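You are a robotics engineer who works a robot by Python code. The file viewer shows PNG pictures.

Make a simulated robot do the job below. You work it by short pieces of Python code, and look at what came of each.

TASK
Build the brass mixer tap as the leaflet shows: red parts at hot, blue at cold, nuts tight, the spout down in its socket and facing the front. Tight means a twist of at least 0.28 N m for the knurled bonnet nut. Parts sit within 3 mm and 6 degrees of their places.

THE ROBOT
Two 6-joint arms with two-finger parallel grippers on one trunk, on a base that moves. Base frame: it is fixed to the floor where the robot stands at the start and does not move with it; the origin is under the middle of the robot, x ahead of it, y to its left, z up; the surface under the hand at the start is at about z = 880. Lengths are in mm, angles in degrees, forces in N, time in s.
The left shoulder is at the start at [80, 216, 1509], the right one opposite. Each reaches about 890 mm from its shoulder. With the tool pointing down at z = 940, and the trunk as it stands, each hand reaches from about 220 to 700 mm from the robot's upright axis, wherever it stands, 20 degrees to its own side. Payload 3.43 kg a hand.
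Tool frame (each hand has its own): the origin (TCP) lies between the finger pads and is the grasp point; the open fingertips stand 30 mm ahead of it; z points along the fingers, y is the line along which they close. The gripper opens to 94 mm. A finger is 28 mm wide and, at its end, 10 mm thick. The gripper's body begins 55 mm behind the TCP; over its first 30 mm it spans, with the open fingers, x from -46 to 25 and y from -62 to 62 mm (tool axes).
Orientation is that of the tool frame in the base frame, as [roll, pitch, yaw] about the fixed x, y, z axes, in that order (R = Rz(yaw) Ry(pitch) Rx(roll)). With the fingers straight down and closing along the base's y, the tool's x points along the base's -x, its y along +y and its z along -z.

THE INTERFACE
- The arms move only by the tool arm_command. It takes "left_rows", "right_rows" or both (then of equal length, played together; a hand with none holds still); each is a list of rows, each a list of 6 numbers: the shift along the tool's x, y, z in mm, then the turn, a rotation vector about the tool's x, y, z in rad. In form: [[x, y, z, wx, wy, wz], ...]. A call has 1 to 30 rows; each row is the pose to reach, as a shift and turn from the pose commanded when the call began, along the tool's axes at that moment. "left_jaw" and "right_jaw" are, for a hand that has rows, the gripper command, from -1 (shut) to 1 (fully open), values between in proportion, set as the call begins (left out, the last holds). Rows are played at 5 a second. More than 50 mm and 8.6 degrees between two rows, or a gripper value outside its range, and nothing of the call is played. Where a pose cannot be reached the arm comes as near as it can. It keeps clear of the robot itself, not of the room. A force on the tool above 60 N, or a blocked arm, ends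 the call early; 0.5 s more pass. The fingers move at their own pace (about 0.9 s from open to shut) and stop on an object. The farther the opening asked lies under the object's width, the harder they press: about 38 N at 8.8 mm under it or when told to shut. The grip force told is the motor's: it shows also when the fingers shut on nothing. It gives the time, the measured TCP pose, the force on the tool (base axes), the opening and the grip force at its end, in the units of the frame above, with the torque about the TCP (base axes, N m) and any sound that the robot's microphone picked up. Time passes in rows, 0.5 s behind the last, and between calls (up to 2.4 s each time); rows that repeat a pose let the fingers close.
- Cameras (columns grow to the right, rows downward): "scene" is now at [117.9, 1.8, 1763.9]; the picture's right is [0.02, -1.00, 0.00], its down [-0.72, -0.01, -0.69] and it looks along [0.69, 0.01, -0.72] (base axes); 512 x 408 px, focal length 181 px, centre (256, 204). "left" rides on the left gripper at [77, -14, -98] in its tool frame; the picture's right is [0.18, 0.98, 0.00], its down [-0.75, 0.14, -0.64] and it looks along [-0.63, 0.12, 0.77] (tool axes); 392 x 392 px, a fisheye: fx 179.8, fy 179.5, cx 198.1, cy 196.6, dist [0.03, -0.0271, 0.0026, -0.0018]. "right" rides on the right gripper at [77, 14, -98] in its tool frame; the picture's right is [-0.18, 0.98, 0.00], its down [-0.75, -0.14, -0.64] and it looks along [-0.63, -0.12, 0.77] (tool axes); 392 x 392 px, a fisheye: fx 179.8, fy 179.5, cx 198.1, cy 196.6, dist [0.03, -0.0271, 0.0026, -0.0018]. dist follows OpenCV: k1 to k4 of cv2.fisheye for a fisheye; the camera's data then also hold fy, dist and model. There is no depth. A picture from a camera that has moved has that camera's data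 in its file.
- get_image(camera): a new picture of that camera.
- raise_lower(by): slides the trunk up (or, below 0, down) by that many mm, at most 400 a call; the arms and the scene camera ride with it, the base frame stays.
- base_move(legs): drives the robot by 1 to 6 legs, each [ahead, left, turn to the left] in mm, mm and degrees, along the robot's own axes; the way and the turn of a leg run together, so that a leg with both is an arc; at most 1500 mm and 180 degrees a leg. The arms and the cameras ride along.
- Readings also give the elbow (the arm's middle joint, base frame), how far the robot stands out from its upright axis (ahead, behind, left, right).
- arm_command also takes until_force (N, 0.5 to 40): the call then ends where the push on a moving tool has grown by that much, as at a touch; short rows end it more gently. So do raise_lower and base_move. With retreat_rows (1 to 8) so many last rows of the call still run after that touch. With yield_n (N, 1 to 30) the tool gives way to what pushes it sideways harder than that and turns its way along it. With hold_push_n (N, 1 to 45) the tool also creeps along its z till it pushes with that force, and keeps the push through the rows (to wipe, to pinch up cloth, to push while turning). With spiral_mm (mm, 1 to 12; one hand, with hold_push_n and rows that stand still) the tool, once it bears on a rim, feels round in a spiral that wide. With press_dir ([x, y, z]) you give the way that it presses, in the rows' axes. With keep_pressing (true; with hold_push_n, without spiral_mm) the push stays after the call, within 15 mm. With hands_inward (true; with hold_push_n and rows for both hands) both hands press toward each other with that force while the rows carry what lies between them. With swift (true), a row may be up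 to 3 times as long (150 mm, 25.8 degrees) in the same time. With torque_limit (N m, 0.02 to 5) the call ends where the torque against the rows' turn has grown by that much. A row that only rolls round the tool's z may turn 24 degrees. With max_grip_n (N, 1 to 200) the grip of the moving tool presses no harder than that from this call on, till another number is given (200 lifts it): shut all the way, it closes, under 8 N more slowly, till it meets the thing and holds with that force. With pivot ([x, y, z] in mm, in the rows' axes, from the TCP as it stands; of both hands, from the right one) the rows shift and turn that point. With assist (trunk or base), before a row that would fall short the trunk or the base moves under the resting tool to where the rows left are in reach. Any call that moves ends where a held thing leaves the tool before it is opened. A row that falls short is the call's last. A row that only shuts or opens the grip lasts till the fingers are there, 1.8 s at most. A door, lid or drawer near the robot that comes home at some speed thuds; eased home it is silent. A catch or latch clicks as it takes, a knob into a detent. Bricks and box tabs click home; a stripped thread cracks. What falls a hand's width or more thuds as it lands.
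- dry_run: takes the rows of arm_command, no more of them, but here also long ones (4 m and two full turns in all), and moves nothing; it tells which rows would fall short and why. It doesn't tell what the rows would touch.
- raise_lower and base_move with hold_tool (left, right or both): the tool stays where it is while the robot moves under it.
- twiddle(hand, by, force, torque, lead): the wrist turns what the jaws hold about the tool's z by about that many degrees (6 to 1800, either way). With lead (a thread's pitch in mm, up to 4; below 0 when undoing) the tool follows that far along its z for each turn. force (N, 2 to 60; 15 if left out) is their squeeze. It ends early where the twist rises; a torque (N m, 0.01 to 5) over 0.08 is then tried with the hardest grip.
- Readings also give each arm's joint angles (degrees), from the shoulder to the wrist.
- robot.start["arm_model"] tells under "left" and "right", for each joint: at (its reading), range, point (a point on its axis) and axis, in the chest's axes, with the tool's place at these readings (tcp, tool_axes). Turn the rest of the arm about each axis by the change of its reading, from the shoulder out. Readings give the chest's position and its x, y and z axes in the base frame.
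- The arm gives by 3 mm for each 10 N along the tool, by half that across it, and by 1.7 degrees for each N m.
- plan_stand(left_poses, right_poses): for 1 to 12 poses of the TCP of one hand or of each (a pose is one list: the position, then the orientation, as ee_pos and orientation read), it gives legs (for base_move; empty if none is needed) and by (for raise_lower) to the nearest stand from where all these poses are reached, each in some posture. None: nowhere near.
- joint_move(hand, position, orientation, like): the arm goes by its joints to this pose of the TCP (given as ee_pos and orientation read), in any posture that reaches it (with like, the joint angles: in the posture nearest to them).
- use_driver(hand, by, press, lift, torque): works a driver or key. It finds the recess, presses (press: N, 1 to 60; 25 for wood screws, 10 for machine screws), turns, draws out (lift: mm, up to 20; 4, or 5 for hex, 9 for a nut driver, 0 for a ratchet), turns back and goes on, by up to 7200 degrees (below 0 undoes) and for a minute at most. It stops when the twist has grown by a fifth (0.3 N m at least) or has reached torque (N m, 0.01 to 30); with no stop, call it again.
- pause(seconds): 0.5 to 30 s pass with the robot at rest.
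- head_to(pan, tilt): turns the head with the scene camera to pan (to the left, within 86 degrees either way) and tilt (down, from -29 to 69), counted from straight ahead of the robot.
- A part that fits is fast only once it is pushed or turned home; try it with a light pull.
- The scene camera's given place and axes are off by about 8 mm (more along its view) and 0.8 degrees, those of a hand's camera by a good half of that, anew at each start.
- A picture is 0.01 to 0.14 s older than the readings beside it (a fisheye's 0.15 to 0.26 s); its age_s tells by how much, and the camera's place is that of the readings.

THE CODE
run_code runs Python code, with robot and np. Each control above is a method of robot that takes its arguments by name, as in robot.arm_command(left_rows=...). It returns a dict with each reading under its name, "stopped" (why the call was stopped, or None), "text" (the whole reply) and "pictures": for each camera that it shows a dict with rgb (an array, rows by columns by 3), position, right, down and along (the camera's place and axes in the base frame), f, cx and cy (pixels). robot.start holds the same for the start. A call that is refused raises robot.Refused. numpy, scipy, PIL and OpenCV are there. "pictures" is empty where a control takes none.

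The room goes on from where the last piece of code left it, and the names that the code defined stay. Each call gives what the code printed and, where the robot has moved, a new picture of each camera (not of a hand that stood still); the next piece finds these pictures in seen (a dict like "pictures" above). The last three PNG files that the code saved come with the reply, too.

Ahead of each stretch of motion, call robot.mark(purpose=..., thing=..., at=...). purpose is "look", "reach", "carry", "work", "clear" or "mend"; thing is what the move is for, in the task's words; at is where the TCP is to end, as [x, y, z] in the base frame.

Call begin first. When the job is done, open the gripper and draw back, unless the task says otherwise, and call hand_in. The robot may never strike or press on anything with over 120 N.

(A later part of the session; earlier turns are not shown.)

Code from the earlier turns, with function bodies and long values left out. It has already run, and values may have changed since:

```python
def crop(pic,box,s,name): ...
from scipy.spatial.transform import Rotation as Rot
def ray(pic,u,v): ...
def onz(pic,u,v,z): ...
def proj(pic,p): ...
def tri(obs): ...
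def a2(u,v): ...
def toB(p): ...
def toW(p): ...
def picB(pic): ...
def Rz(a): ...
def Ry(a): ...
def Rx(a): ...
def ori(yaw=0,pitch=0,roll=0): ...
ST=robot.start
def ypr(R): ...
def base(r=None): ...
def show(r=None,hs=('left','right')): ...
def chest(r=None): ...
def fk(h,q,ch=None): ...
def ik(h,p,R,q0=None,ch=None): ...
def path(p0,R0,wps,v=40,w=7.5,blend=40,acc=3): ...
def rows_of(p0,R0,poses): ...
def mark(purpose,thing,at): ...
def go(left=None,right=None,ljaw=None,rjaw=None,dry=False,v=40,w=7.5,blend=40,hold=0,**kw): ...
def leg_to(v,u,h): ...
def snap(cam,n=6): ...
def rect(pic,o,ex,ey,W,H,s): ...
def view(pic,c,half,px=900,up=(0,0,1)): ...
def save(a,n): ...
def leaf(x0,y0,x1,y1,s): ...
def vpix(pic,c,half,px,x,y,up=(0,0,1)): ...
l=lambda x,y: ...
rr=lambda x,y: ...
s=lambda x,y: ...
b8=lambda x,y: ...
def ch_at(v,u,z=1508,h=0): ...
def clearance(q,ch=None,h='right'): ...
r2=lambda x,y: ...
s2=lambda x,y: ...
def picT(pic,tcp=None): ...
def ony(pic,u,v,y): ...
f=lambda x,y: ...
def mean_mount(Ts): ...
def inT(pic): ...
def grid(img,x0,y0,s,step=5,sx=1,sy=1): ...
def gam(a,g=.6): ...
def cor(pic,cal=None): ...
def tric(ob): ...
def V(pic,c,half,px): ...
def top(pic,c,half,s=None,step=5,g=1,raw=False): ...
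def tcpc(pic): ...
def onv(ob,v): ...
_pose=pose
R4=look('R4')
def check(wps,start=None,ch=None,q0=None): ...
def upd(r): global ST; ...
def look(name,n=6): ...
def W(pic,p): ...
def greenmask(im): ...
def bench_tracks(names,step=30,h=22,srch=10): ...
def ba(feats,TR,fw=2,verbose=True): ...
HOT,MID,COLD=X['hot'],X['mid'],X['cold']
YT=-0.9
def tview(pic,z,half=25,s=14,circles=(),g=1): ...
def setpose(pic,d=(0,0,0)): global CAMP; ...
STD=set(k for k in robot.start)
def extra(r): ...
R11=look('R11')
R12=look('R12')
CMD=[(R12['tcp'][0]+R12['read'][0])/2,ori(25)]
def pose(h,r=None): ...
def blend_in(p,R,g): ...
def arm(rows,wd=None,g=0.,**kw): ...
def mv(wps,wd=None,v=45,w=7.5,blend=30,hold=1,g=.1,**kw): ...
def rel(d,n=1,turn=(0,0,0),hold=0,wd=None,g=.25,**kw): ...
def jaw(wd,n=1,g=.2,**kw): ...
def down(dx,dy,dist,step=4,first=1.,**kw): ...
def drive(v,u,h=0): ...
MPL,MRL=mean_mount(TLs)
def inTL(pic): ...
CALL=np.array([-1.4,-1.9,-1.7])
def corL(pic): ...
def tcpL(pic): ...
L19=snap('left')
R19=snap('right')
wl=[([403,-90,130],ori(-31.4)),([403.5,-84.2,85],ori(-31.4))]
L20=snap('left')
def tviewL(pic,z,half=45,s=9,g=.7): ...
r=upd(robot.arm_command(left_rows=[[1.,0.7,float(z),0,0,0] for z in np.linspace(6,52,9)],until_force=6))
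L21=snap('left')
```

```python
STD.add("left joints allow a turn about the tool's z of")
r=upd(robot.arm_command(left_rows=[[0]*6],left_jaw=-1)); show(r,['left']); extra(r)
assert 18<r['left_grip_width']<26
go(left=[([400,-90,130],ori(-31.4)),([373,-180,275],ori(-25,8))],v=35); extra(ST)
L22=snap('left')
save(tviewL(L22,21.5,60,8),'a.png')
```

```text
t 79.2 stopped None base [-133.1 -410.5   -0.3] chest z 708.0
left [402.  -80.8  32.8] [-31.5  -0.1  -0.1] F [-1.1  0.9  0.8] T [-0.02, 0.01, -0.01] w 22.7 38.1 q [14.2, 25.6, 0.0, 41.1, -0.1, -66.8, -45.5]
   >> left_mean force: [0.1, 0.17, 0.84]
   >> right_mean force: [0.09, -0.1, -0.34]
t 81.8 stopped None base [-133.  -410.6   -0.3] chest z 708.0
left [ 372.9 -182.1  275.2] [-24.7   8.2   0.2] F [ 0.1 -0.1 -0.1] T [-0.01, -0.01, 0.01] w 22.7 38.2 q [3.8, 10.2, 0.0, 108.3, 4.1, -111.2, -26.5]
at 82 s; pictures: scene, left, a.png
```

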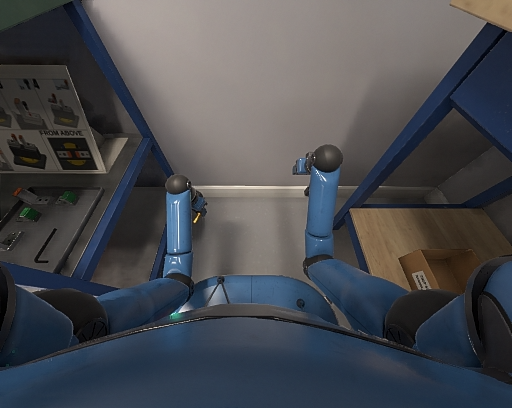

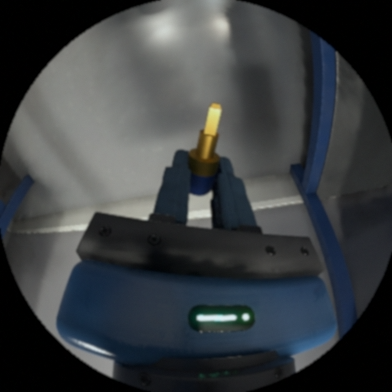

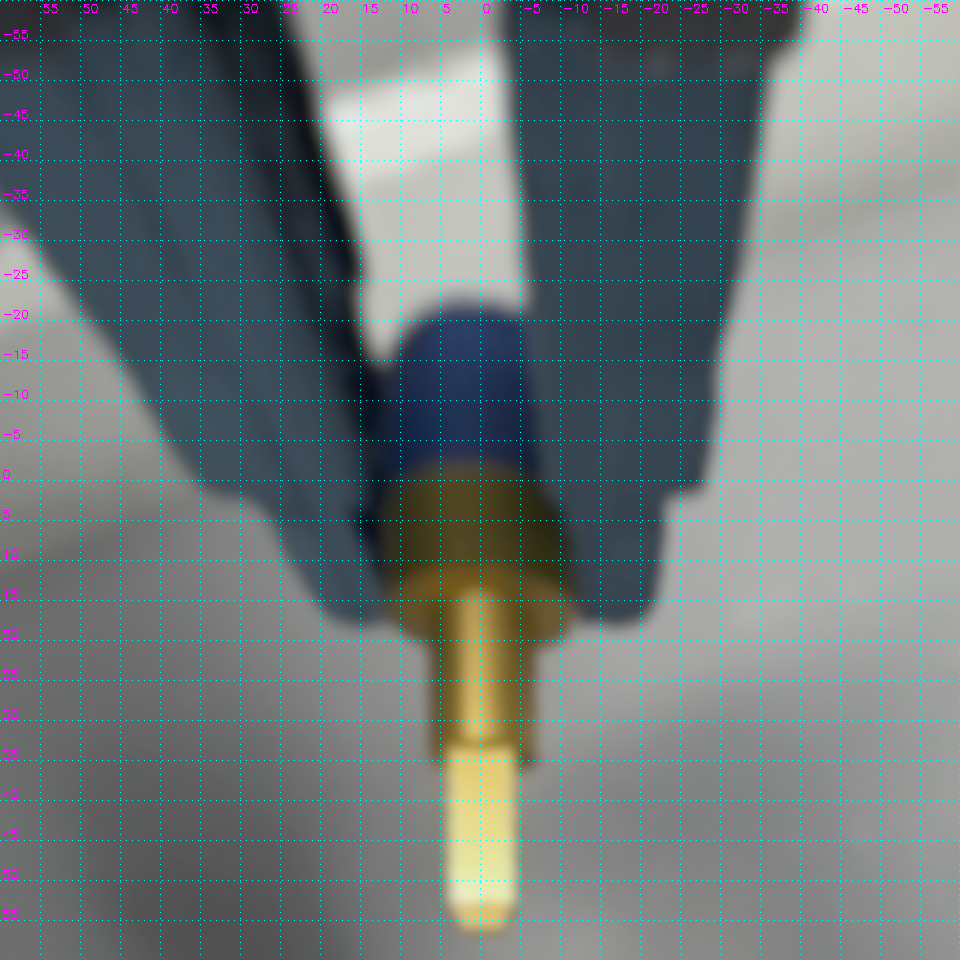

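```python
mark('mend','blue cartridge',[367,-410,990])
for k in range(2):
    r=upd(robot.raise_lower(by=400)); show(); extra(r)
    if r['stopped']: break
blend_in(*_pose('right'),1.)
b=base(); bp=np.array([b[0],b[1],0])
CP=bp+[510,10,985]
for az in (-90,-75,-60):
    zl=np.array([np.cos(np.radians(az)),np.sin(np.radians(az)),0]); xl=np.array([0,0,1.]); RL=np.c_[xl,np.cross(zl,xl),zl]
    wl=[(CP-21.5*zl,RL)]
    q=None
    for i,(p,R) in enumerate(path(*pose('left'),wl)):
        q,e=ik('left',p,R,q)
        if i%4==0 or e>1: print(az,i,q,round(e,1))
    print('end',q); go(left=wl,dry=True)
print(ik('right',CP+[0,0,100],ori(0)))
```

```text
t 87.1 stopped None base [-133.  -410.6   -0.3] chest z 1108.1
left [ 373.5 -181.1  673. ] [-24.7   8.2   0.2] F [ 0.6 -0.3 -1.5] T [0.01, 0.01, 0.01] w 22.7 38.0 q [3.9, 10.2, 0.0, 108.3, 4.1, -111.1, -26.7]
right [ 450.  -610.1  841.9] [-0.4 35.1  0.2] F [-0.2 -1.   0.1] T [0.02, 0.02, 0.02] w 60.4 0.2 q [-2.7, 20.3, 0.0, 122.1, -1.6, -107.3, 2.0]
t 92.6 stopped None base [-133.  -410.6   -0.3] chest z 1508.4
left [ 373.5 -181.4 1073.7] [-24.7   8.2   0.2] F [-0.3  0.3 -0.9] T [-0.02, -0.01, -0.01] w 22.7 38.1 q [3.9, 10.2, 0.0, 108.3, 4.1, -111.1, -26.7]
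right [ 449.4 -610.1 1242.2] [-0.5 35.1  0.2] F [ 0.5 -1.   0.2] T [-0.03, -0.0, 0.01] w 60.4 0.1 q [-2.7, 20.3, 0.0, 122.0, -1.6, -107.3, 2.0]
-90 0 [   3.6   10.9    0.   107.     4.8 -112.1  -24.5] 0.0
-90 2 [   3.5   13.8    0.   100.7   10.3 -115.   -14.2] 5.5
-90 3 [   3.6   15.     0.    96.8   14.2 -115.    -8. ] 12.2
-90 4 [   3.9   16.4    0.    92.6   18.6 -115.    -1.8] 16.8
-90 5 [   4.2   17.9    0.    88.1   23.2 -115.     4.2] 19.3
-90 6 [   4.5   19.4    0.    83.3   27.9 -115.    10.1] 19.5
-90 7 [   4.9   20.9    0.    78.5   32.6 -115.    15.7] 17.5
-90 8 [   5.2   22.4    0.    73.6   37.3 -115.    20.9] 13.4
-90 9 [   5.5   23.6    0.    69.    41.8 -115.    25.9] 7.5
-90 12 [   6.2   25.7    0.    55.8   55.3 -110.6   38.4] 0.0
-90 16 [   5.4   26.1    0.    39.3   74.  -100.    49.9] 0.0
-90 20 [  2.9  25.    0.   30.4  88.5 -92.2  55.4] 0.0
end [  2.9  25.    0.   30.4  88.5 -92.2  55.4]
21 left hand would fall short: row 3, 4, 5, 6, 7, 8, 9, 10, 11, 12, 13, 14, 15, 16, 17, 18, 19 (row 3: joint 5 at its end (1 is at the shoulder); short by 5.0 mm and 4.0 degrees; another posture of the arm reaches the last pose; with assist the robot looks for a place from which the rows are in reach)
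-75 0 [   3.7   10.8    0.   107.2    5.  -111.9  -24.6] 0.0
-75 2 [   4.1   13.4    0.   101.8   11.  -115.   -14.4] 1.9
-75 3 [   4.5   14.3    0.    98.6   15.1 -115.    -8.3] 6.8
-75 4 [   4.9   15.2    0.    95.3   19.5 -115.    -2.3] 9.9
-75 5 [   5.4   16.2    0.    91.8   24.  -115.     3.6] 11.1
-75 6 [   5.9   17.2    0.    88.3   28.6 -115.     9.3] 10.3
-75 7 [   6.4   18.2    0.    84.7   33.2 -115.    14.9] 7.6
-75 8 [   6.9   19.     0.    81.2   37.7 -115.    20.2] 3.2
-75 12 [   8.2   19.3    0.    68.9   55.3 -108.    38.1] 0.0
-75 16 [  7.7  16.3   0.   59.6  72.8 -96.4  51.8] 0.0
-75 20 [  3.6  11.2   0.   54.5  91.5 -81.8  61.7] 0.0
end [  2.1  10.    0.   53.8  95.8 -78.3  63.3]
23 left hand would fall short: row 4, 5, 6, 7, 8, 9, 10, 11 (row 4: joint 5 at its end (1 is at the shoulder); short by 11.0 mm and 7.0 degrees; another posture of the arm reaches the last pose; with assist the robot looks for a place from which the rows are in reach)
-60 0 [   3.8   10.7    0.   107.3    5.2 -111.8  -24.5] 0.0
-60 3 [   5.3   13.8    0.    99.8   16.4 -115.    -7.9] 2.1
-60 4 [   5.9   14.5    0.    97.    21.  -115.    -1.8] 3.4
-60 5 [   6.6   15.2    0.    94.1   25.7 -115.     4.1] 2.8
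-60 8 [   8.5   16.     0.    86.    39.7 -112.4   20.6] 0.0
-60 12 [  10.    13.8    0.    77.1   57.2 -103.    38.5] 0.0
-60 16 [  9.    8.9   0.   71.   74.2 -89.   52. ] 0.0
-60 20 [  3.1   2.6   0.   67.3  93.5 -70.5  61.1] 0.0
end [ -1.7   0.1   0.   66.3 104.  -61.1  62.8]
24 left hand would fall short: row 5 (row 5: joint 5 at its end (1 is at the shoulder); short by 10.0 mm and 7.0 degrees; another posture of the arm reaches the last pose; with assist the robot looks for a place from which the rows are in reach)
(array([ -27.9,   23.7,    0. ,   90.9,   -0. , -114.6,   27.7]), 1.4544777457258493e-12)
at 93 s; pictures: scene, right, left
```

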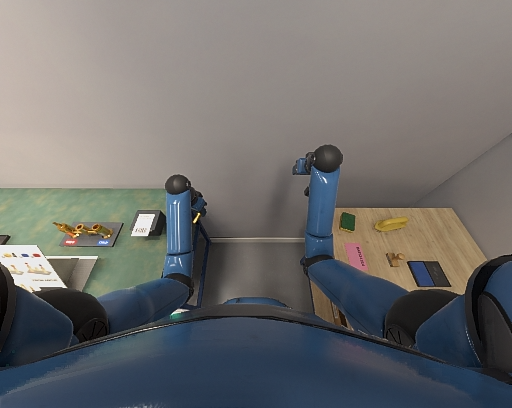

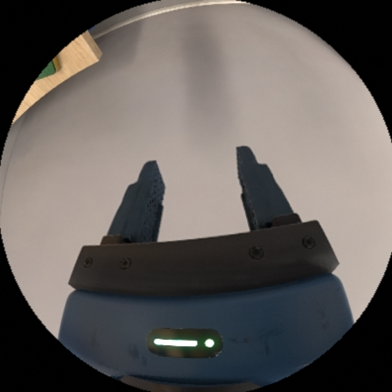

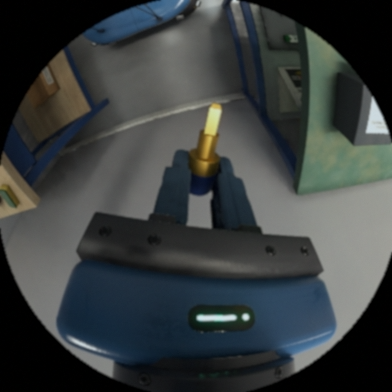

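```python
def jpath(h,p1,R1,q1=None,n=None):
    q0=np.array(ST[h+'_joint angles']); q1,e=ik(h,p1,R1,q1); assert e<1,e
    p0,R0,_=fk(h,q0)
    for n in range(3,31):
        k=np.arange(n); sp=np.minimum(1,np.minimum((k+1)/3,(n-k-.3)/3)); s=np.cumsum(sp)/sp.sum()
        ps=[(p0,R0)]+[fk(h,q0+(q1-q0)*t)[:2] for t in s]
        if all(np.linalg.norm(a[0]-b_[0])<46 and np.degrees(Rot.from_matrix(a[1].T@b_[1]).magnitude())<8.2 for a,b_ in zip(ps,ps[1:])): break
    return rows_of(p0,R0,ps[1:]),ps
def both(lrows,rrows,dry=False,hold=1,**kw):
    n=max(len(lrows),len(rrows))+hold
    lrows=lrows+[lrows[-1]]*(n-len(lrows)); rrows=rrows+[rrows[-1]]*(n-len(rrows))
    if dry: print(n,robot.dry_run(left_rows=lrows,right_rows=rrows)['text']); return
    r=arm(rrows,left_rows=lrows,**kw); show(r,['left']); return r
CP=bp+[510,10,975]; az=-75
zl=np.array([np.cos(np.radians(az)),np.sin(np.radians(az)),0]); RL=np.c_[xl,np.cross(zl,xl),zl]
lrows,ps=jpath('left',CP-21.5*zl,RL,[2,10,0,54,96,-78,63]); print(np.array([p for p,_ in ps])[::3])
rrows=rows_of(*CMD,path(*CMD,[(CP+[15,-60,135],ori(12,10)),(CP+[0,0,102],ori(15))],v=17,w=3)); print(len(lrows),len(rrows))
both(lrows,rrows,dry=True)
both(lrows,rrows,wd=36,hold=2,g=.2)
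R23=look('R23'); L23=snap('left')
pl,Rl=_pose('left'); print('stem top',pl+Rl@[54.5,0,21.5],'in right tool',CMD[1].T@(pl+Rl@[54.5,0,21.5]-CMD[0]))
save(np.hstack([view(cor(R23),CP+[0,0,35],45,700),tview(R23,47.5)]),'a.png')
save(view(corL(L23),CP+[0,0,50],70,800),'b.png')
```

```text
[[ 373.6 -180.4 1074.5]
 [ 376.  -209.1 1050.8]
 [ 374.1 -252.  1022.3]
 [ 368.3 -292.4 1002.8]
 [ 362.1 -327.5  991.8]
 [ 358.4 -355.   986.9]
 [ 359.  -373.3  984.8]
 [ 364.  -381.4  981.8]
 [ 370.7 -380.2  975.8]]
25 19
26 every row is in reach
t 98.0 stopped None base [-133.  -410.6   -0.3] chest z 1508.5
right [ 374.1 -399.9 1076.9] [14.9 -0.   0.1] F [ 0.3 -0.3  0.1] T [-0.01, 0.01, -0.01] w 36.5 0.0 q [-28.2, 23.2, 0.0, 90.3, 0.2, -113.5, 13.1]
   >> left_mean force: [0.3, 0.09, -0.74]
   >> right_mean force: [0.32, 0.07, -0.06]
   cmd [ 376.4 -400.4 1077. ] [15.  0.  0.] read-cmd [-2.3  0.5 -0.1]
t 98.0 stopped None base [-133.  -410.6   -0.3] chest z 1508.5
left [ 371.  -380.3  975. ] [ 32.6 -89.9 -72.5] F [ 0.9 -0.1 -0.1] T [0.02, -0.04, 0.02] w 22.7 37.6 q [2.1, 11.2, 0.0, 50.0, 96.3, -78.6, 60.5]
R23 tcp by camera [ 374.1 -399.6 1077.9] [15.  -0.1  0.2] reading-cam in tool [ 0.1 -0.3  1. ]
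stem top [ 376.6 -401.1 1029.5] in right tool [ 0.  -0.8 47.5]
at 98 s; pictures: scene, right, left, a.png, b.png
```

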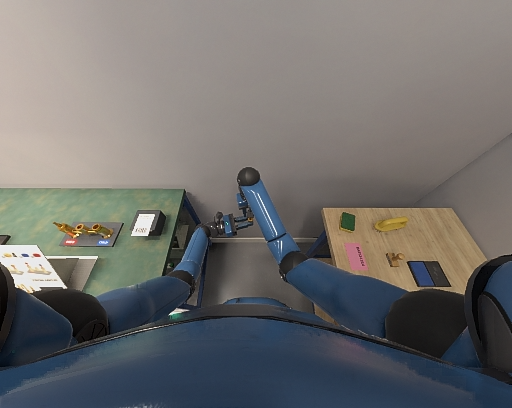

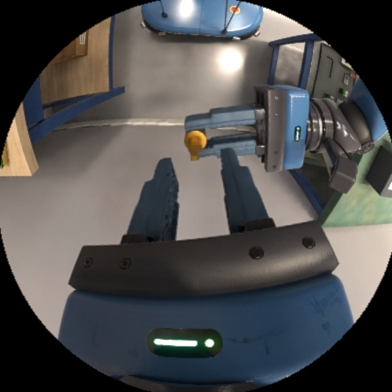

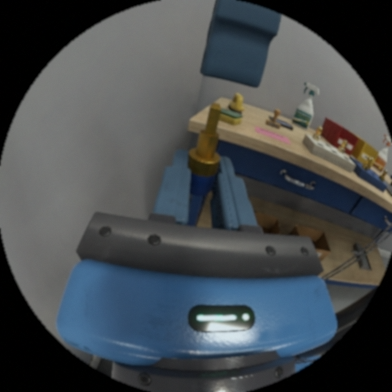

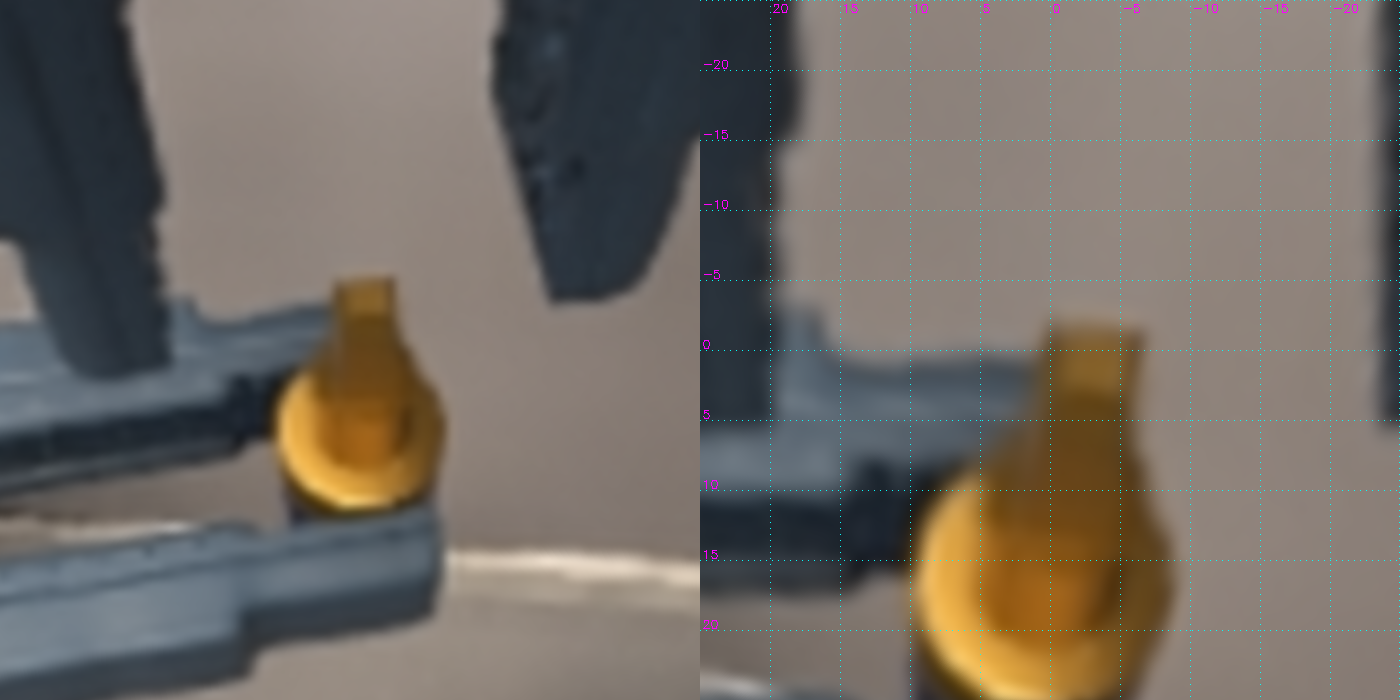

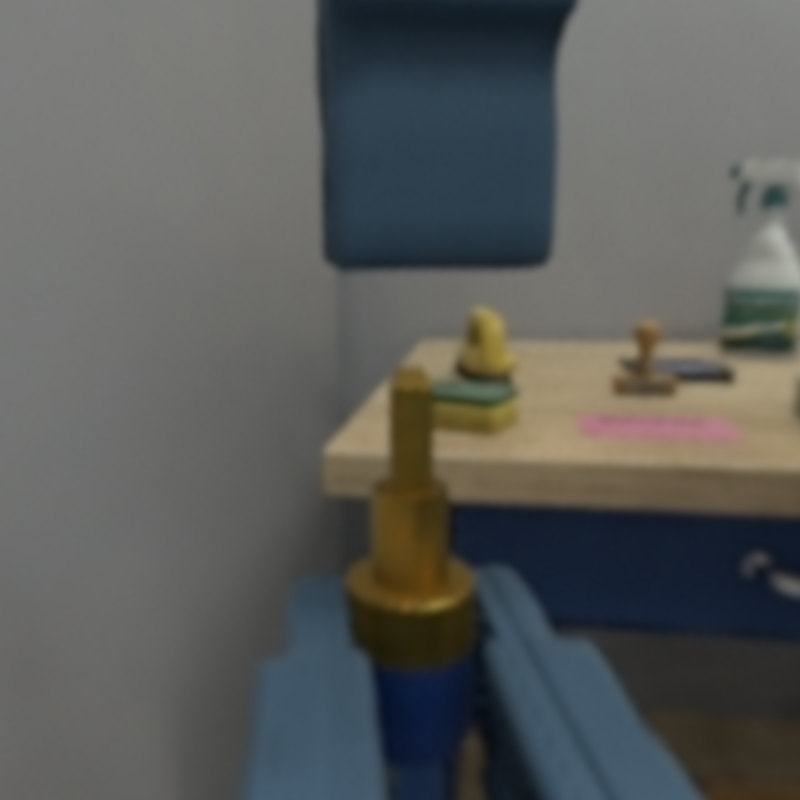

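```python
mv([(CMD[0]+CMD[1]@[0.5,-2.6,35.5],CMD[1])],wd=22,v=20,hold=1,g=.3)
R24=look('R24'); L24=snap('left')
save(np.hstack([view(corL(L24),CP+[0,0,50],50,700),tview(R24,13)]),'a.png')
```

```text
t 99.1 stopped None base [-133.  -410.6   -0.3] chest z 1508.5
right [ 375.5 -402.  1043.1] [14.9 -0.1  0.1] F [ 0.6  0.  -0.2] T [-0.01, -0.01, 0.03] w 22.4 0.0 q [-27.8, 21.9, 0.0, 86.0, 0.2, -108.0, 12.7]
   cmd [ 376.2 -402.7 1041.9] [15. -0.  0.] read-cmd [-0.7  0.7  1.2]
R24 tcp by camera [ 375.9 -403.1 1042.2] [15.1 -0.2  0.1] reading-cam in tool [ 0.1  1.2 -0.9]
at 99 s; pictures: scene, right, left, a.png
```

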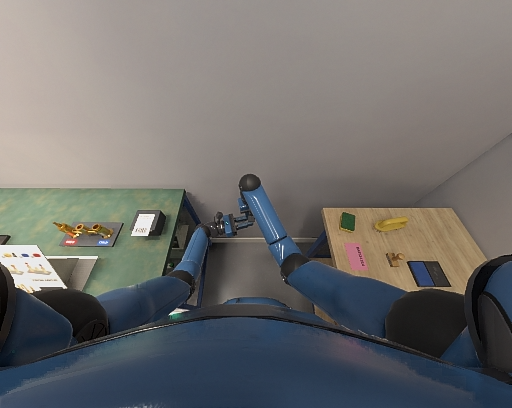

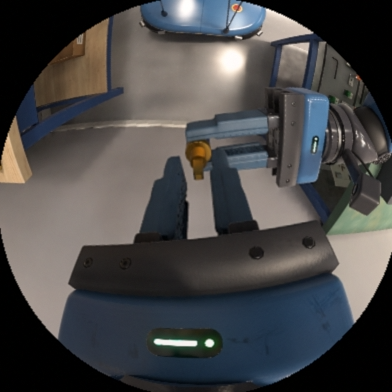

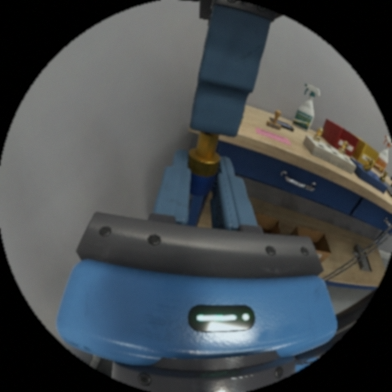

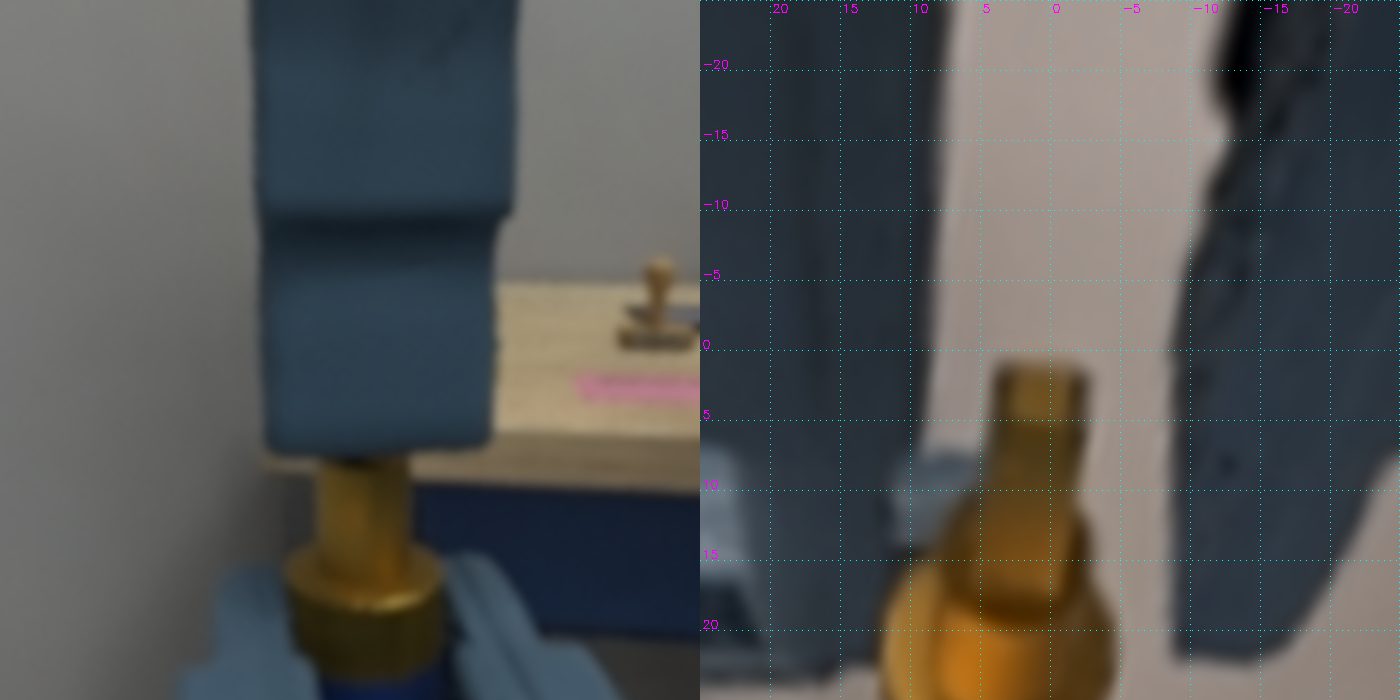

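```python
rel([1.2,0.5,2],wd=0,hold=3)
assert 5<ST['right_grip_width']<8.5
r=upd(robot.arm_command(left_rows=[[0]*6],left_jaw=0.1)); show(r); extra(r)
R25=look('R25'); L25=snap('left')
save(np.hstack([view(corL(L25),CP+[0,0,30],60,700),tview(R25,82,circles=[(0,0,11.5)])]),'a.png')
b=base(); bp=np.array([b[0],b[1],0])
# plan: left to its parking pose, right up to a carrying pose well over the easel
lrows,ps=jpath('left',bp+[400,520,1215],ori(43,45),[43,5,0,130,0,-90,0]); print(np.array([p for p,_ in ps])[::2]-bp)
rrows=rows_of(*CMD,path(*CMD,[(CMD[0]+[22,0,50],ori(12,8)),(bp+[560,-216,1265],ori(0,45))],v=30,w=6)); print(len(lrows),len(rrows))
both(lrows,rrows,dry=True,hold=0)
```

```text
t 100.0 stopped None base [-133.  -410.6   -0.3] chest z 1508.5
right [ 374.3 -402.9 1040.5] [14.9 -0.2  0.4] F [-0.3  1.5 -0.2] T [0.06, 0.0, -0.09] w 6.5 38.8 q [-27.7, 21.5, 0.0, 86.0, 0.3, -107.6, 12.8]
   >> left_mean force: [-0.87, -0.83, -0.55]
   >> right_mean force: [1.01, 1.06, 0.21]
   cmd [ 374.8 -402.6 1040.1] [14.9 -0.1  0.1] read-cmd [-0.5 -0.3  0.4]
t 101.0 stopped None base [-133.  -410.6   -0.3] chest z 1508.5
left [ 370.3 -381.2  974.8] [ 57.4 -89.8 -47.1] F [-0.1 -0.4 -0.3] T [-0.03, -0.0, 0.0] w 52.0 0.1 q [2.2, 11.4, 0.0, 49.9, 95.9, -78.9, 60.5]
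right [ 374.2 -403.5 1040.2] [15.  -0.2  0.1] F [0.1 0.6 0.2] T [0.0, 0.0, 0.01] w 6.4 37.7 q [-27.7, 21.5, 0.0, 86.0, 0.2, -107.7, 12.6]
   >> left_mean force: [-0.6, -0.66, -0.46]
   >> right_mean force: [1.04, 0.57, -0.07]
R25 tcp by camera [ 373.8 -404.  1041. ] [14.9 -0.1  0.3] reading-cam in tool [-0.5  0.4  0.8]
[[ 503.    30.9  974.9]
 [ 509.3   44.5  980.7]
 [ 521.3   76.4  991. ]
 [ 532.2  114.7 1001. ]
 [ 540.8  159.6 1012.4]
 [ 545.5  210.3 1026.8]
 [ 544.3  265.8 1045.7]
 [ 535.1  324.  1070. ]
 [ 516.1  382.4 1100.3]
 [ 486.   437.8 1136.4]
 [ 444.3  486.5 1177.4]
 [ 406.5  515.9 1209.7]]
23 14
23 every row is in reach
at 101 s; pictures: scene, right, left, a.png
```

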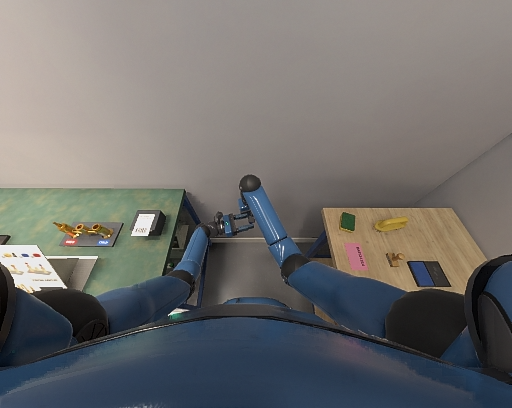

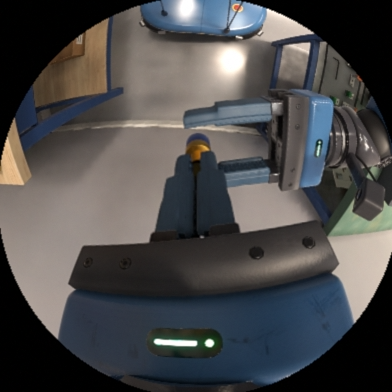

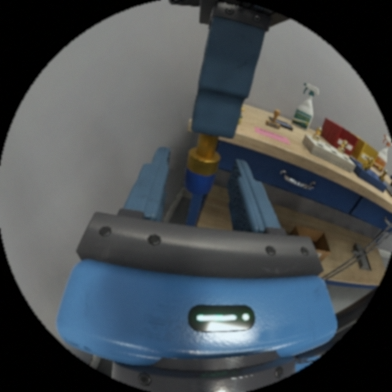

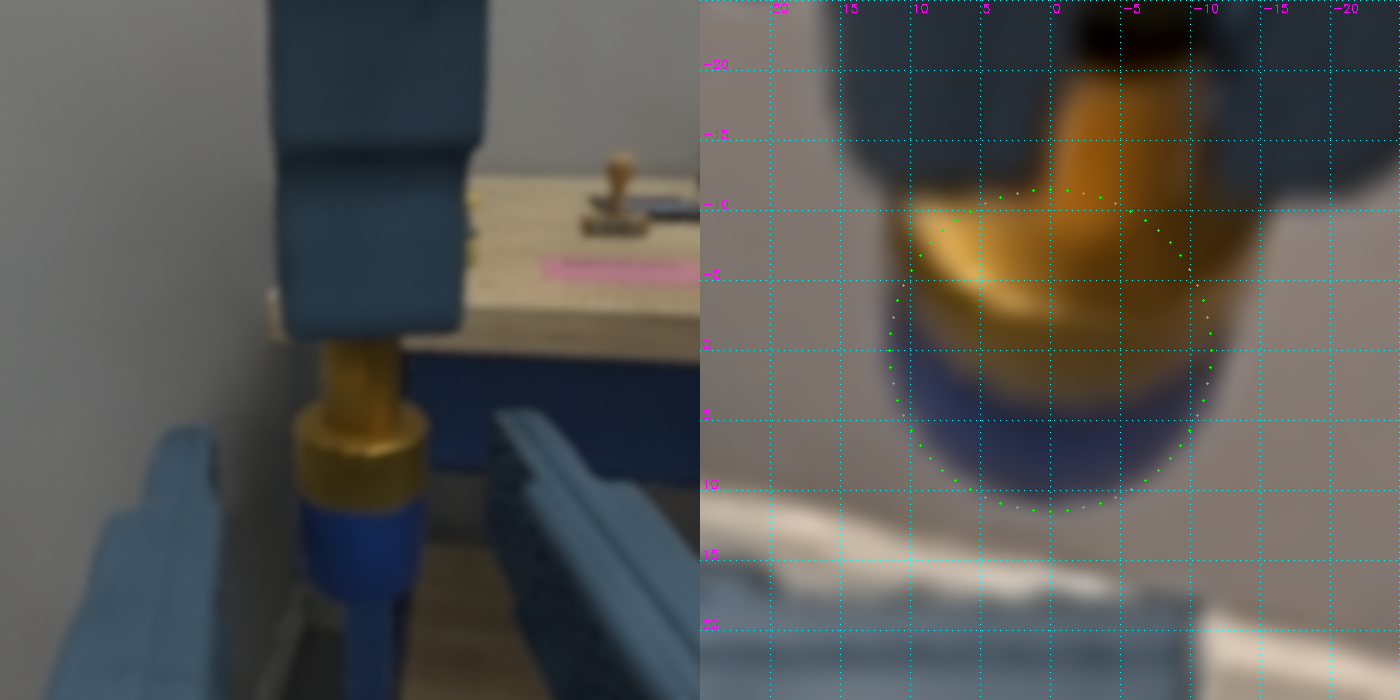

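```python
mark('mend','blue cartridge back to the bench',[284,584,1265])
rrows=rows_of(*CMD,path(*CMD,[(CMD[0]+zl*70+[0,0,15],ori(15,0)),(bp+[560,-216,1265],ori(0,45))],v=25,w=5))
both(lrows,rrows,dry=True,hold=0)
both(lrows,rrows,hold=0,g=.2)
assert not ST['stopped'] and ST['right_grip_width']>5
c0,C0=chest(); loc=(C0.T@(CMD[0]-c0),C0.T@CMD[1])
r=upd(robot.base_move(legs=[[-260,30,0.3],[20,1170,0]])); show(); extra(r)
blend_in(*_pose('right'),1.)
r=upd(robot.head_to(pan=-8,tilt=48)); extra(r)
```

```text
23 every row is in reach
t 106.0 stopped None base [-133.  -410.6   -0.3] chest z 1508.5
right [ 426.5 -626.7 1264.9] [ 0.4 44.9 -0.6] F [ 0.8  0.5 -0.7] T [-0.02, 0.03, 0.01] w 6.5 37.6 q [-0.3, 14.7, 0.0, 131.5, -0.3, -101.1, -0.3]
   cmd [ 426.9 -626.6 1265. ] [ 0.1 45.  -0.1] read-cmd [-0.4 -0.1 -0.1]
t 106.0 stopped None base [-133.  -410.6   -0.3] chest z 1508.5
left [ 264.8  108.3 1213.3] [43.  44.5 -0.1] F [-0.3 -0.  -0.4] T [0.02, 0.02, 0.02] w 52.0 0.1 q [44.5, 2.6, 0.0, 135.2, 0.9, -93.3, -0.9]
t 114.2 stopped None base [-361.7  773.9    0. ] chest z 1509.1
left [  34.7 1296.1 1212.5] [43.3 44.4 -0.1] F [-0.7  0.7 -0.3] T [-0.03, -0.04, -0.02] w 52.0 0.1 q [44.5, 2.7, 0.0, 135.1, 0.9, -93.3, -0.9]
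right [ 200.2  561.  1265.3] [ 0.3 45.   0. ] F [ 0.1  0.3 -0.9] T [-0.02, 0.03, -0.01] w 6.5 38.5 q [0.0, 14.6, 0.0, 131.5, 0.2, -101.0, 0.0]
at 115 s; pictures: scene, right, left
```

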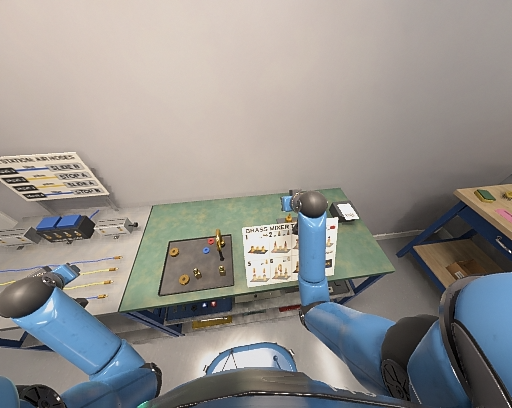

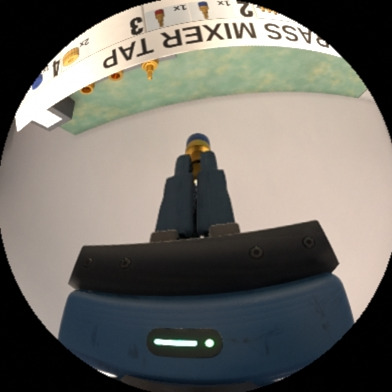

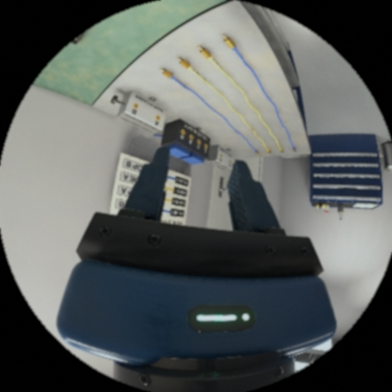

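```python
# obstacles: upright cylinders (v,u,radius,top)
OB_={'hot':[341.3,478.3,25,975],'hotstem':[341.3,478.3,7,1015],'mid':[340.4,398,18,971],'cold':[339.3,317.5,25,975],'printer':[370,110,85,965],
 'sp1':[279,860,20,1030],'sp2':[255,860,20,1060],'sp3':[215,860,20,1060],'sp4':[191,858,13,1030],'hR':[114,856,18,975],'hL':[120,970,18,975],
 'nutF':[108,1034,23,905],'nutB':[258,1103,23,905],'redring':[302,916,17,894],'bluering':[250,940,17,894]}
def handpts(wd,held=None):
    pts=[[x,y,z] for x in(-46,-10,30) for y in np.linspace(-65,65,7) for z in(-55,-90,-130)]
    pts+=[[x,y,z] for x in(60,85,115) for y in(-10,14,40) for z in(-75,-105,-140)]
    pts+=[[x,s_*y,z] for x in(-14,0,14) for s_ in(-1,1) for y,z in((wd/2+1,30),(wd/2+11,30),(wd/2+1,8),(wd/2+20,8),(wd/2+24,-30))]
    if held is not None: pts+=[[held[0]*np.cos(a),held[0]*np.sin(a),z] for a in np.arange(8)*np.pi/4 for z in(held[1],(held[1]+20)/2)]+[[0,0,held[1]]]
    return np.array(pts,float)
def check(wps,wd=None,held=None,skip=(),start=None,ch=None,q0=None,v=45,w=7.5,blend=30,extra_pts=None):
    p0,R0=start or pose('right'); q=q0; out=[]; H=handpts(ST['right_grip_width'] if wd is None else wd,held); best={}
    if extra_pts is not None: H=np.vstack([H,extra_pts])
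    ps=[(p0,R0)]+path(p0,R0,wps,v,w,blend)
    for (pa,Ra),(p,R) in zip(ps,ps[1:]):
        q,e=ik('right',p,R,q,ch); out.append((clearance(q,ch),e,q[5],q[3],q[6]))
        for t in np.linspace(.125,1,8):
            Xw=(pa+H@Ra.T)*(1-t)+(p+H@R.T)*t
            for k,(a,b_,r_,tp) in OB_.items():
                if k in skip: continue
                dr=np.hypot(Xw[:,0]-a,Xw[:,1]-b_)-r_; dz=Xw[:,2]-tp
                d=np.where((dr<0)&(dz<0),np.maximum(dr,dz),np.hypot(np.maximum(dr,0),np.maximum(dz,0))).min(); best[k]=min(best.get(k,1e9),d)
            d=np.max([Xw[:,0]-192,Xw[:,2]-1141,320-Xw[:,1],Xw[:,1]-762,(32-Xw[:,0])*.866+(Xw[:,2]-880)*.5],0).min(); best['easel']=min(best.get('easel',1e9),d)
    out=np.array(out); print('rows',len(out),'forearm clearance',out[:,0].min(),'ik err',out[:,1].max().round(1),'wrist',out[:,2].min().round(),'elbow',out[:,3].min().round(),'roll',out[:,4].min().round(),out[:,4].max().round(),{k:round(float(d)) for k,d in best.items() if d<45})
    return out[:,0].min()>15 and out[:,1].max()<2 and min(best.values())>8
mark('carry','blue cartridge to the cold pillar',[339,317,1026])
drive(-275,805,0)
wp=[([375,470,1185],ori(YT,18)),([341,357,1082],ori(YT))]
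assert check(wp,held=(12,82))
mv(wp,hold=2)
R26=look('R26')
save(view(cor(R26),[340,400,950],130,1000),'a.png')
save(np.hstack([top(R26,COLD,25,14),tview(R26,82,circles=[(0,0,11.5)])]),'b.png')
save(np.hstack([top(R26,MID,25,14),top(R26,HOT+[0,0,38],25,14)]),'c.png')
```

```text
read-cmd [-1.  -1.4 -1.3]
t 117.3 stopped None base [-276.2  805.9   -0.1] chest z 1508.9
right [ 285.9  590.3 1263.9] [ 0.1 45.   0.1] F [ 0.5 -0.8 -0.8] T [-0.0, 0.04, -0.02] w 6.5 37.1 q [0.0, 14.6, 0.0, 131.5, 0.2, -101.0, 0.0]
rows 10 forearm clearance 67.0 ik err 0.0 wrist -107.0 elbow 61.0 roll -23.0 -1.0 {'mid': 31, 'cold': 25, 'easel': 34}
t 120.0 stopped None base [-276.4  805.9   -0.1] chest z 1507.9
right [ 340.   353.7 1082.6] [-0.9  0.1  0.2] F [ 0.1 -0.3 -0.7] T [0.03, 0.0, 0.0] w 6.5 38.2 q [23.7, 40.9, 0.0, 60.8, 0.3, -101.7, -22.9]
   >> left_mean force: [0.21, -0.3, 0.16]
   >> right_mean force: [0.15, -0.15, -0.78]
   cmd [ 340.9  356.7 1082.1] [-0.9  0.   0. ] read-cmd [-0.9 -3.   0.5]
R26 tcp by camera [ 339.6  354.7 1081.6] [-0.8  0.2  0.2] reading-cam in tool [-0.4 -1.  -1. ]
at 120 s; pictures: scene, right, left, a.png, b.png, c.png
```

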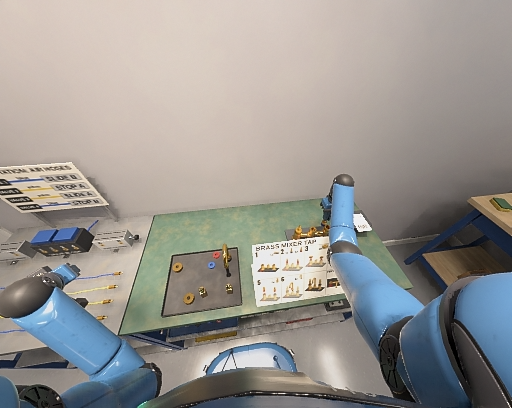

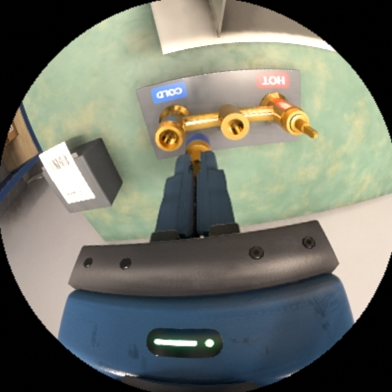

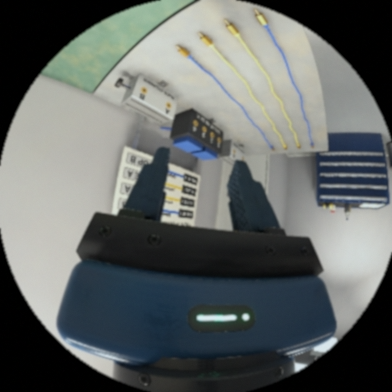

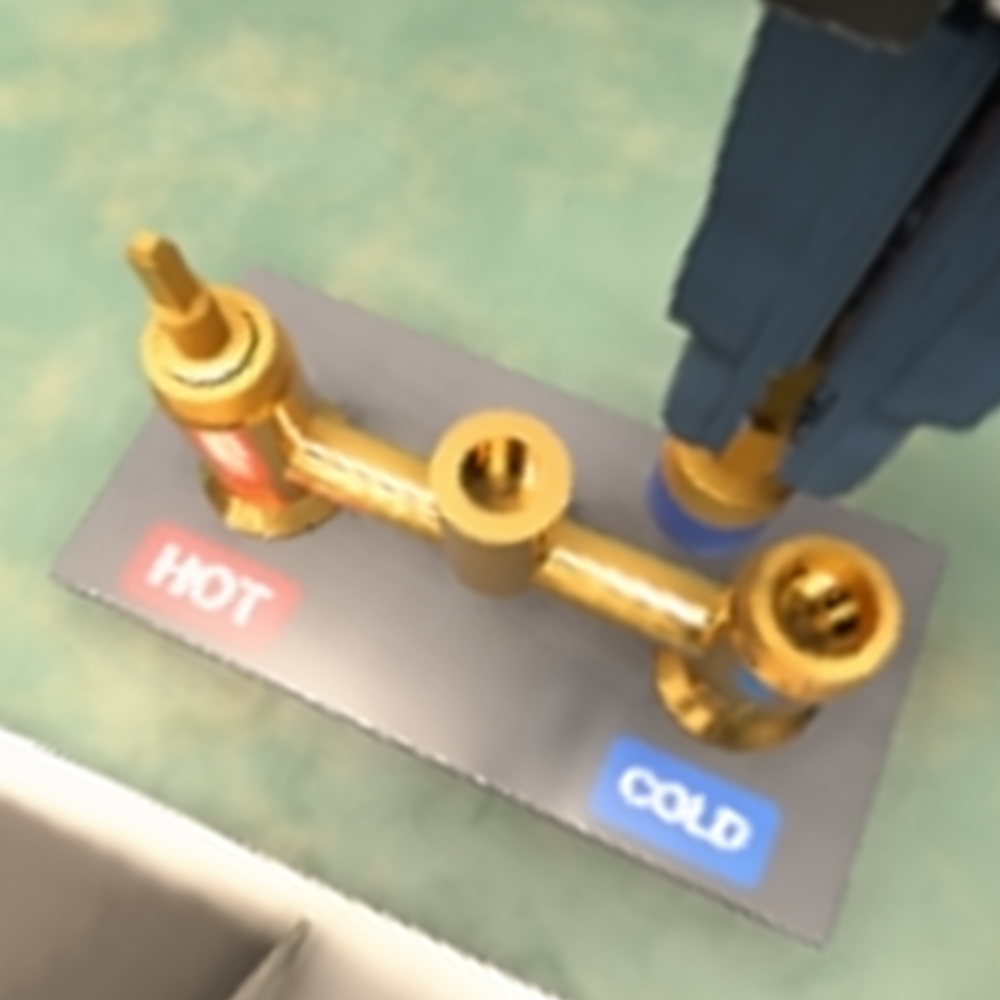

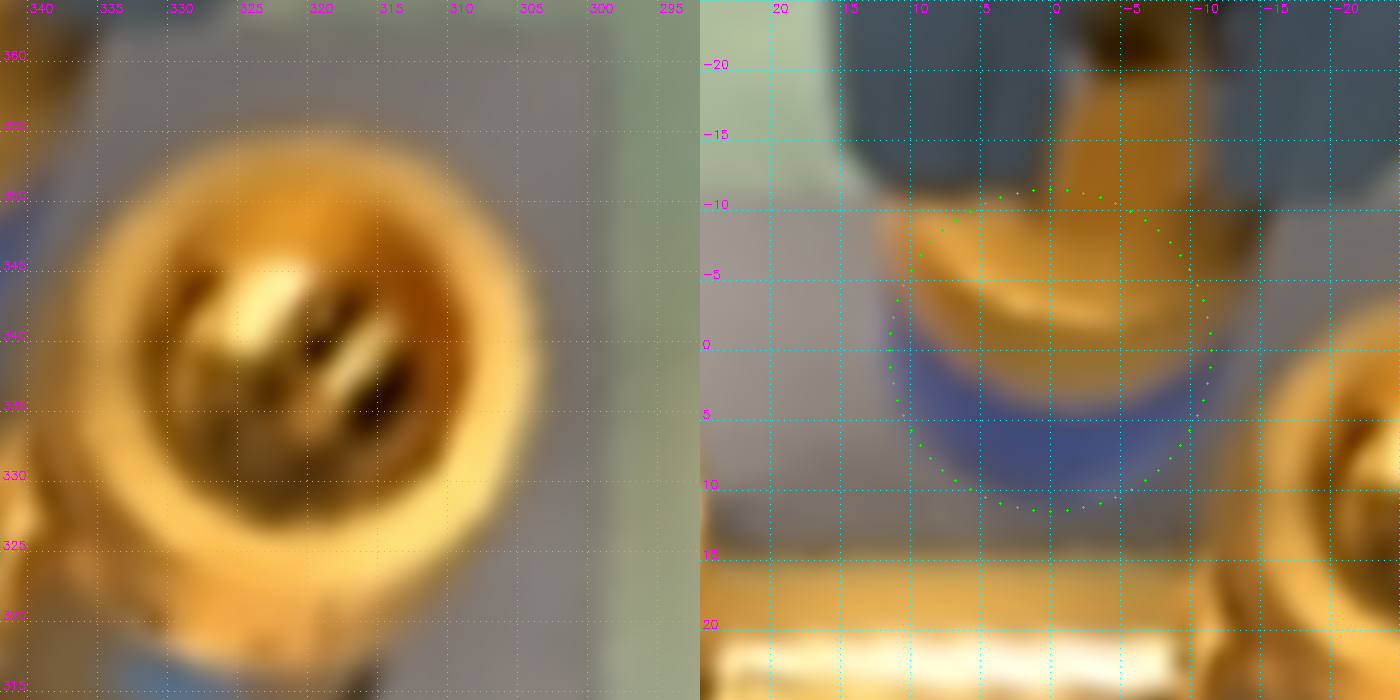

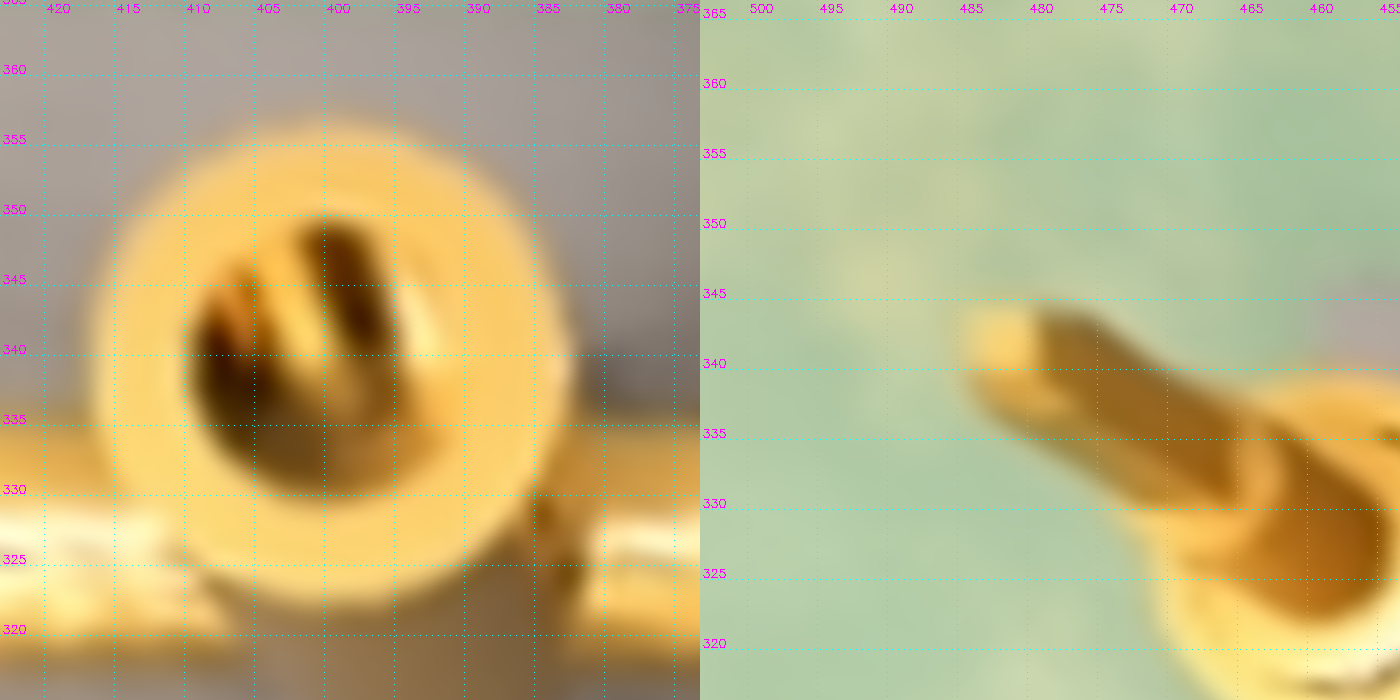

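```python
HOT=np.array([341,479,974.5]);MID=np.array([340,399,970]);COLD=np.array([339,319.3,974.5])
blend_in(R26['tcp'][0],CMD[1],.6)
mv([([338.8,319.8,1061],ori(YT))],v=20,hold=2,g=.2)
R27=look('R27')
dz=(R27['tcp'][0][2]+CMD[0][2])/2-COLD[2]; print(dz)
save(tview(R27,dz,circles=[(0,0,17.2),(0,0,12)]),'a.png')
```

```text
t 121.6 stopped None base [-276.4  805.9   -0.1] chest z 1507.9
right [ 338.3  319.4 1060.8] [-0.9  0.1  0.2] F [-0.1  0.1 -0.5] T [0.01, -0.01, 0.0] w 6.5 38.5 q [26.8, 44.0, 0.0, 51.3, 0.3, -95.2, -26.1]
   >> left_mean force: [0.2, -0.25, 0.21]
   >> right_mean force: [0.0, 0.12, -1.16]
   cmd [ 338.7  319.7 1061. ] [-0.9  0.   0. ] read-cmd [-0.4 -0.4 -0.2]
R27 tcp by camera [ 338.5  319.3 1062.4] [-0.8  0.1  0.2] reading-cam in tool [0.2 0.  1.6]
87.17290828060322
at 122 s; pictures: scene, right, a.png
```

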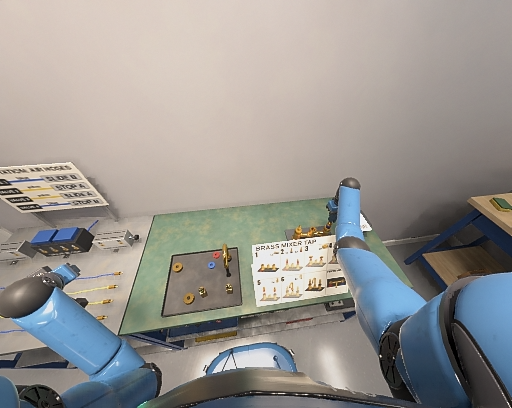

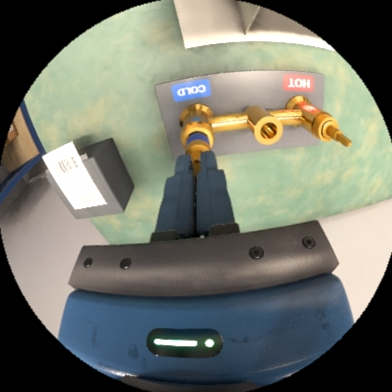

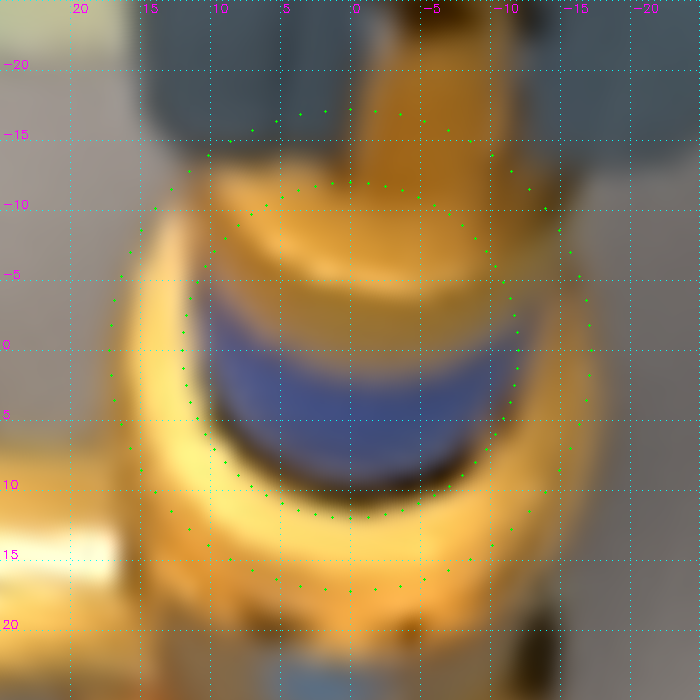

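```python
down(-0.3,-0.7,42,until_force=7)
R28=look('R28')
save(np.hstack([view(cor(R28),COLD,35,700),tview(R28,R28['tcp'][0][2]-COLD[2],circles=[(0,0,17.2),(0,0,12)])]),'a.png')
save(np.hstack([view(cor(R12),[258,1103,895],35,600),view(cor(R4),[258,1103,895],35,600),top(R12,[258,1103,902],30,10)]),'b.png')
save(np.hstack([top(R4,[258,1103,902],30,10),top(R11,[258,1103,902],30,10),top(R4,[106,1035,902],30,10)]),'c.png')
```

```text
t 124.5 stopped stopped in row 12 (right hand): the force on the tool changed by as much as was asked; the commanded pose now lies on the row's line, as far along as the tool got base [-276.3  805.8   -0.1] chest z 1507.8
right [ 339.8  317.7 1026.9] [-0.9  0.1  0.2] F [1.4 0.5 0.8] T [-0.04, 0.01, 0.01] w 6.5 37.8 q [26.8, 44.9, 0.0, 43.5, 0.3, -88.4, -26.1]
   >> stopped in row 12 (right hand): the force on the tool changed by as much as was asked; the commanded pose now lies on the row's line, as far along as the tool got
   cmd [ 339.8  317.7 1026.9] [-0.9  0.1  0.2] read-cmd [0. 0. 0.]
R28 tcp by camera [ 338.4  318.1 1027.5] [-0.8  0.1  0.3] reading-cam in tool [-1.4 -0.3  0.6]
at 125 s; pictures: scene, right, a.png, b.png, c.png
```

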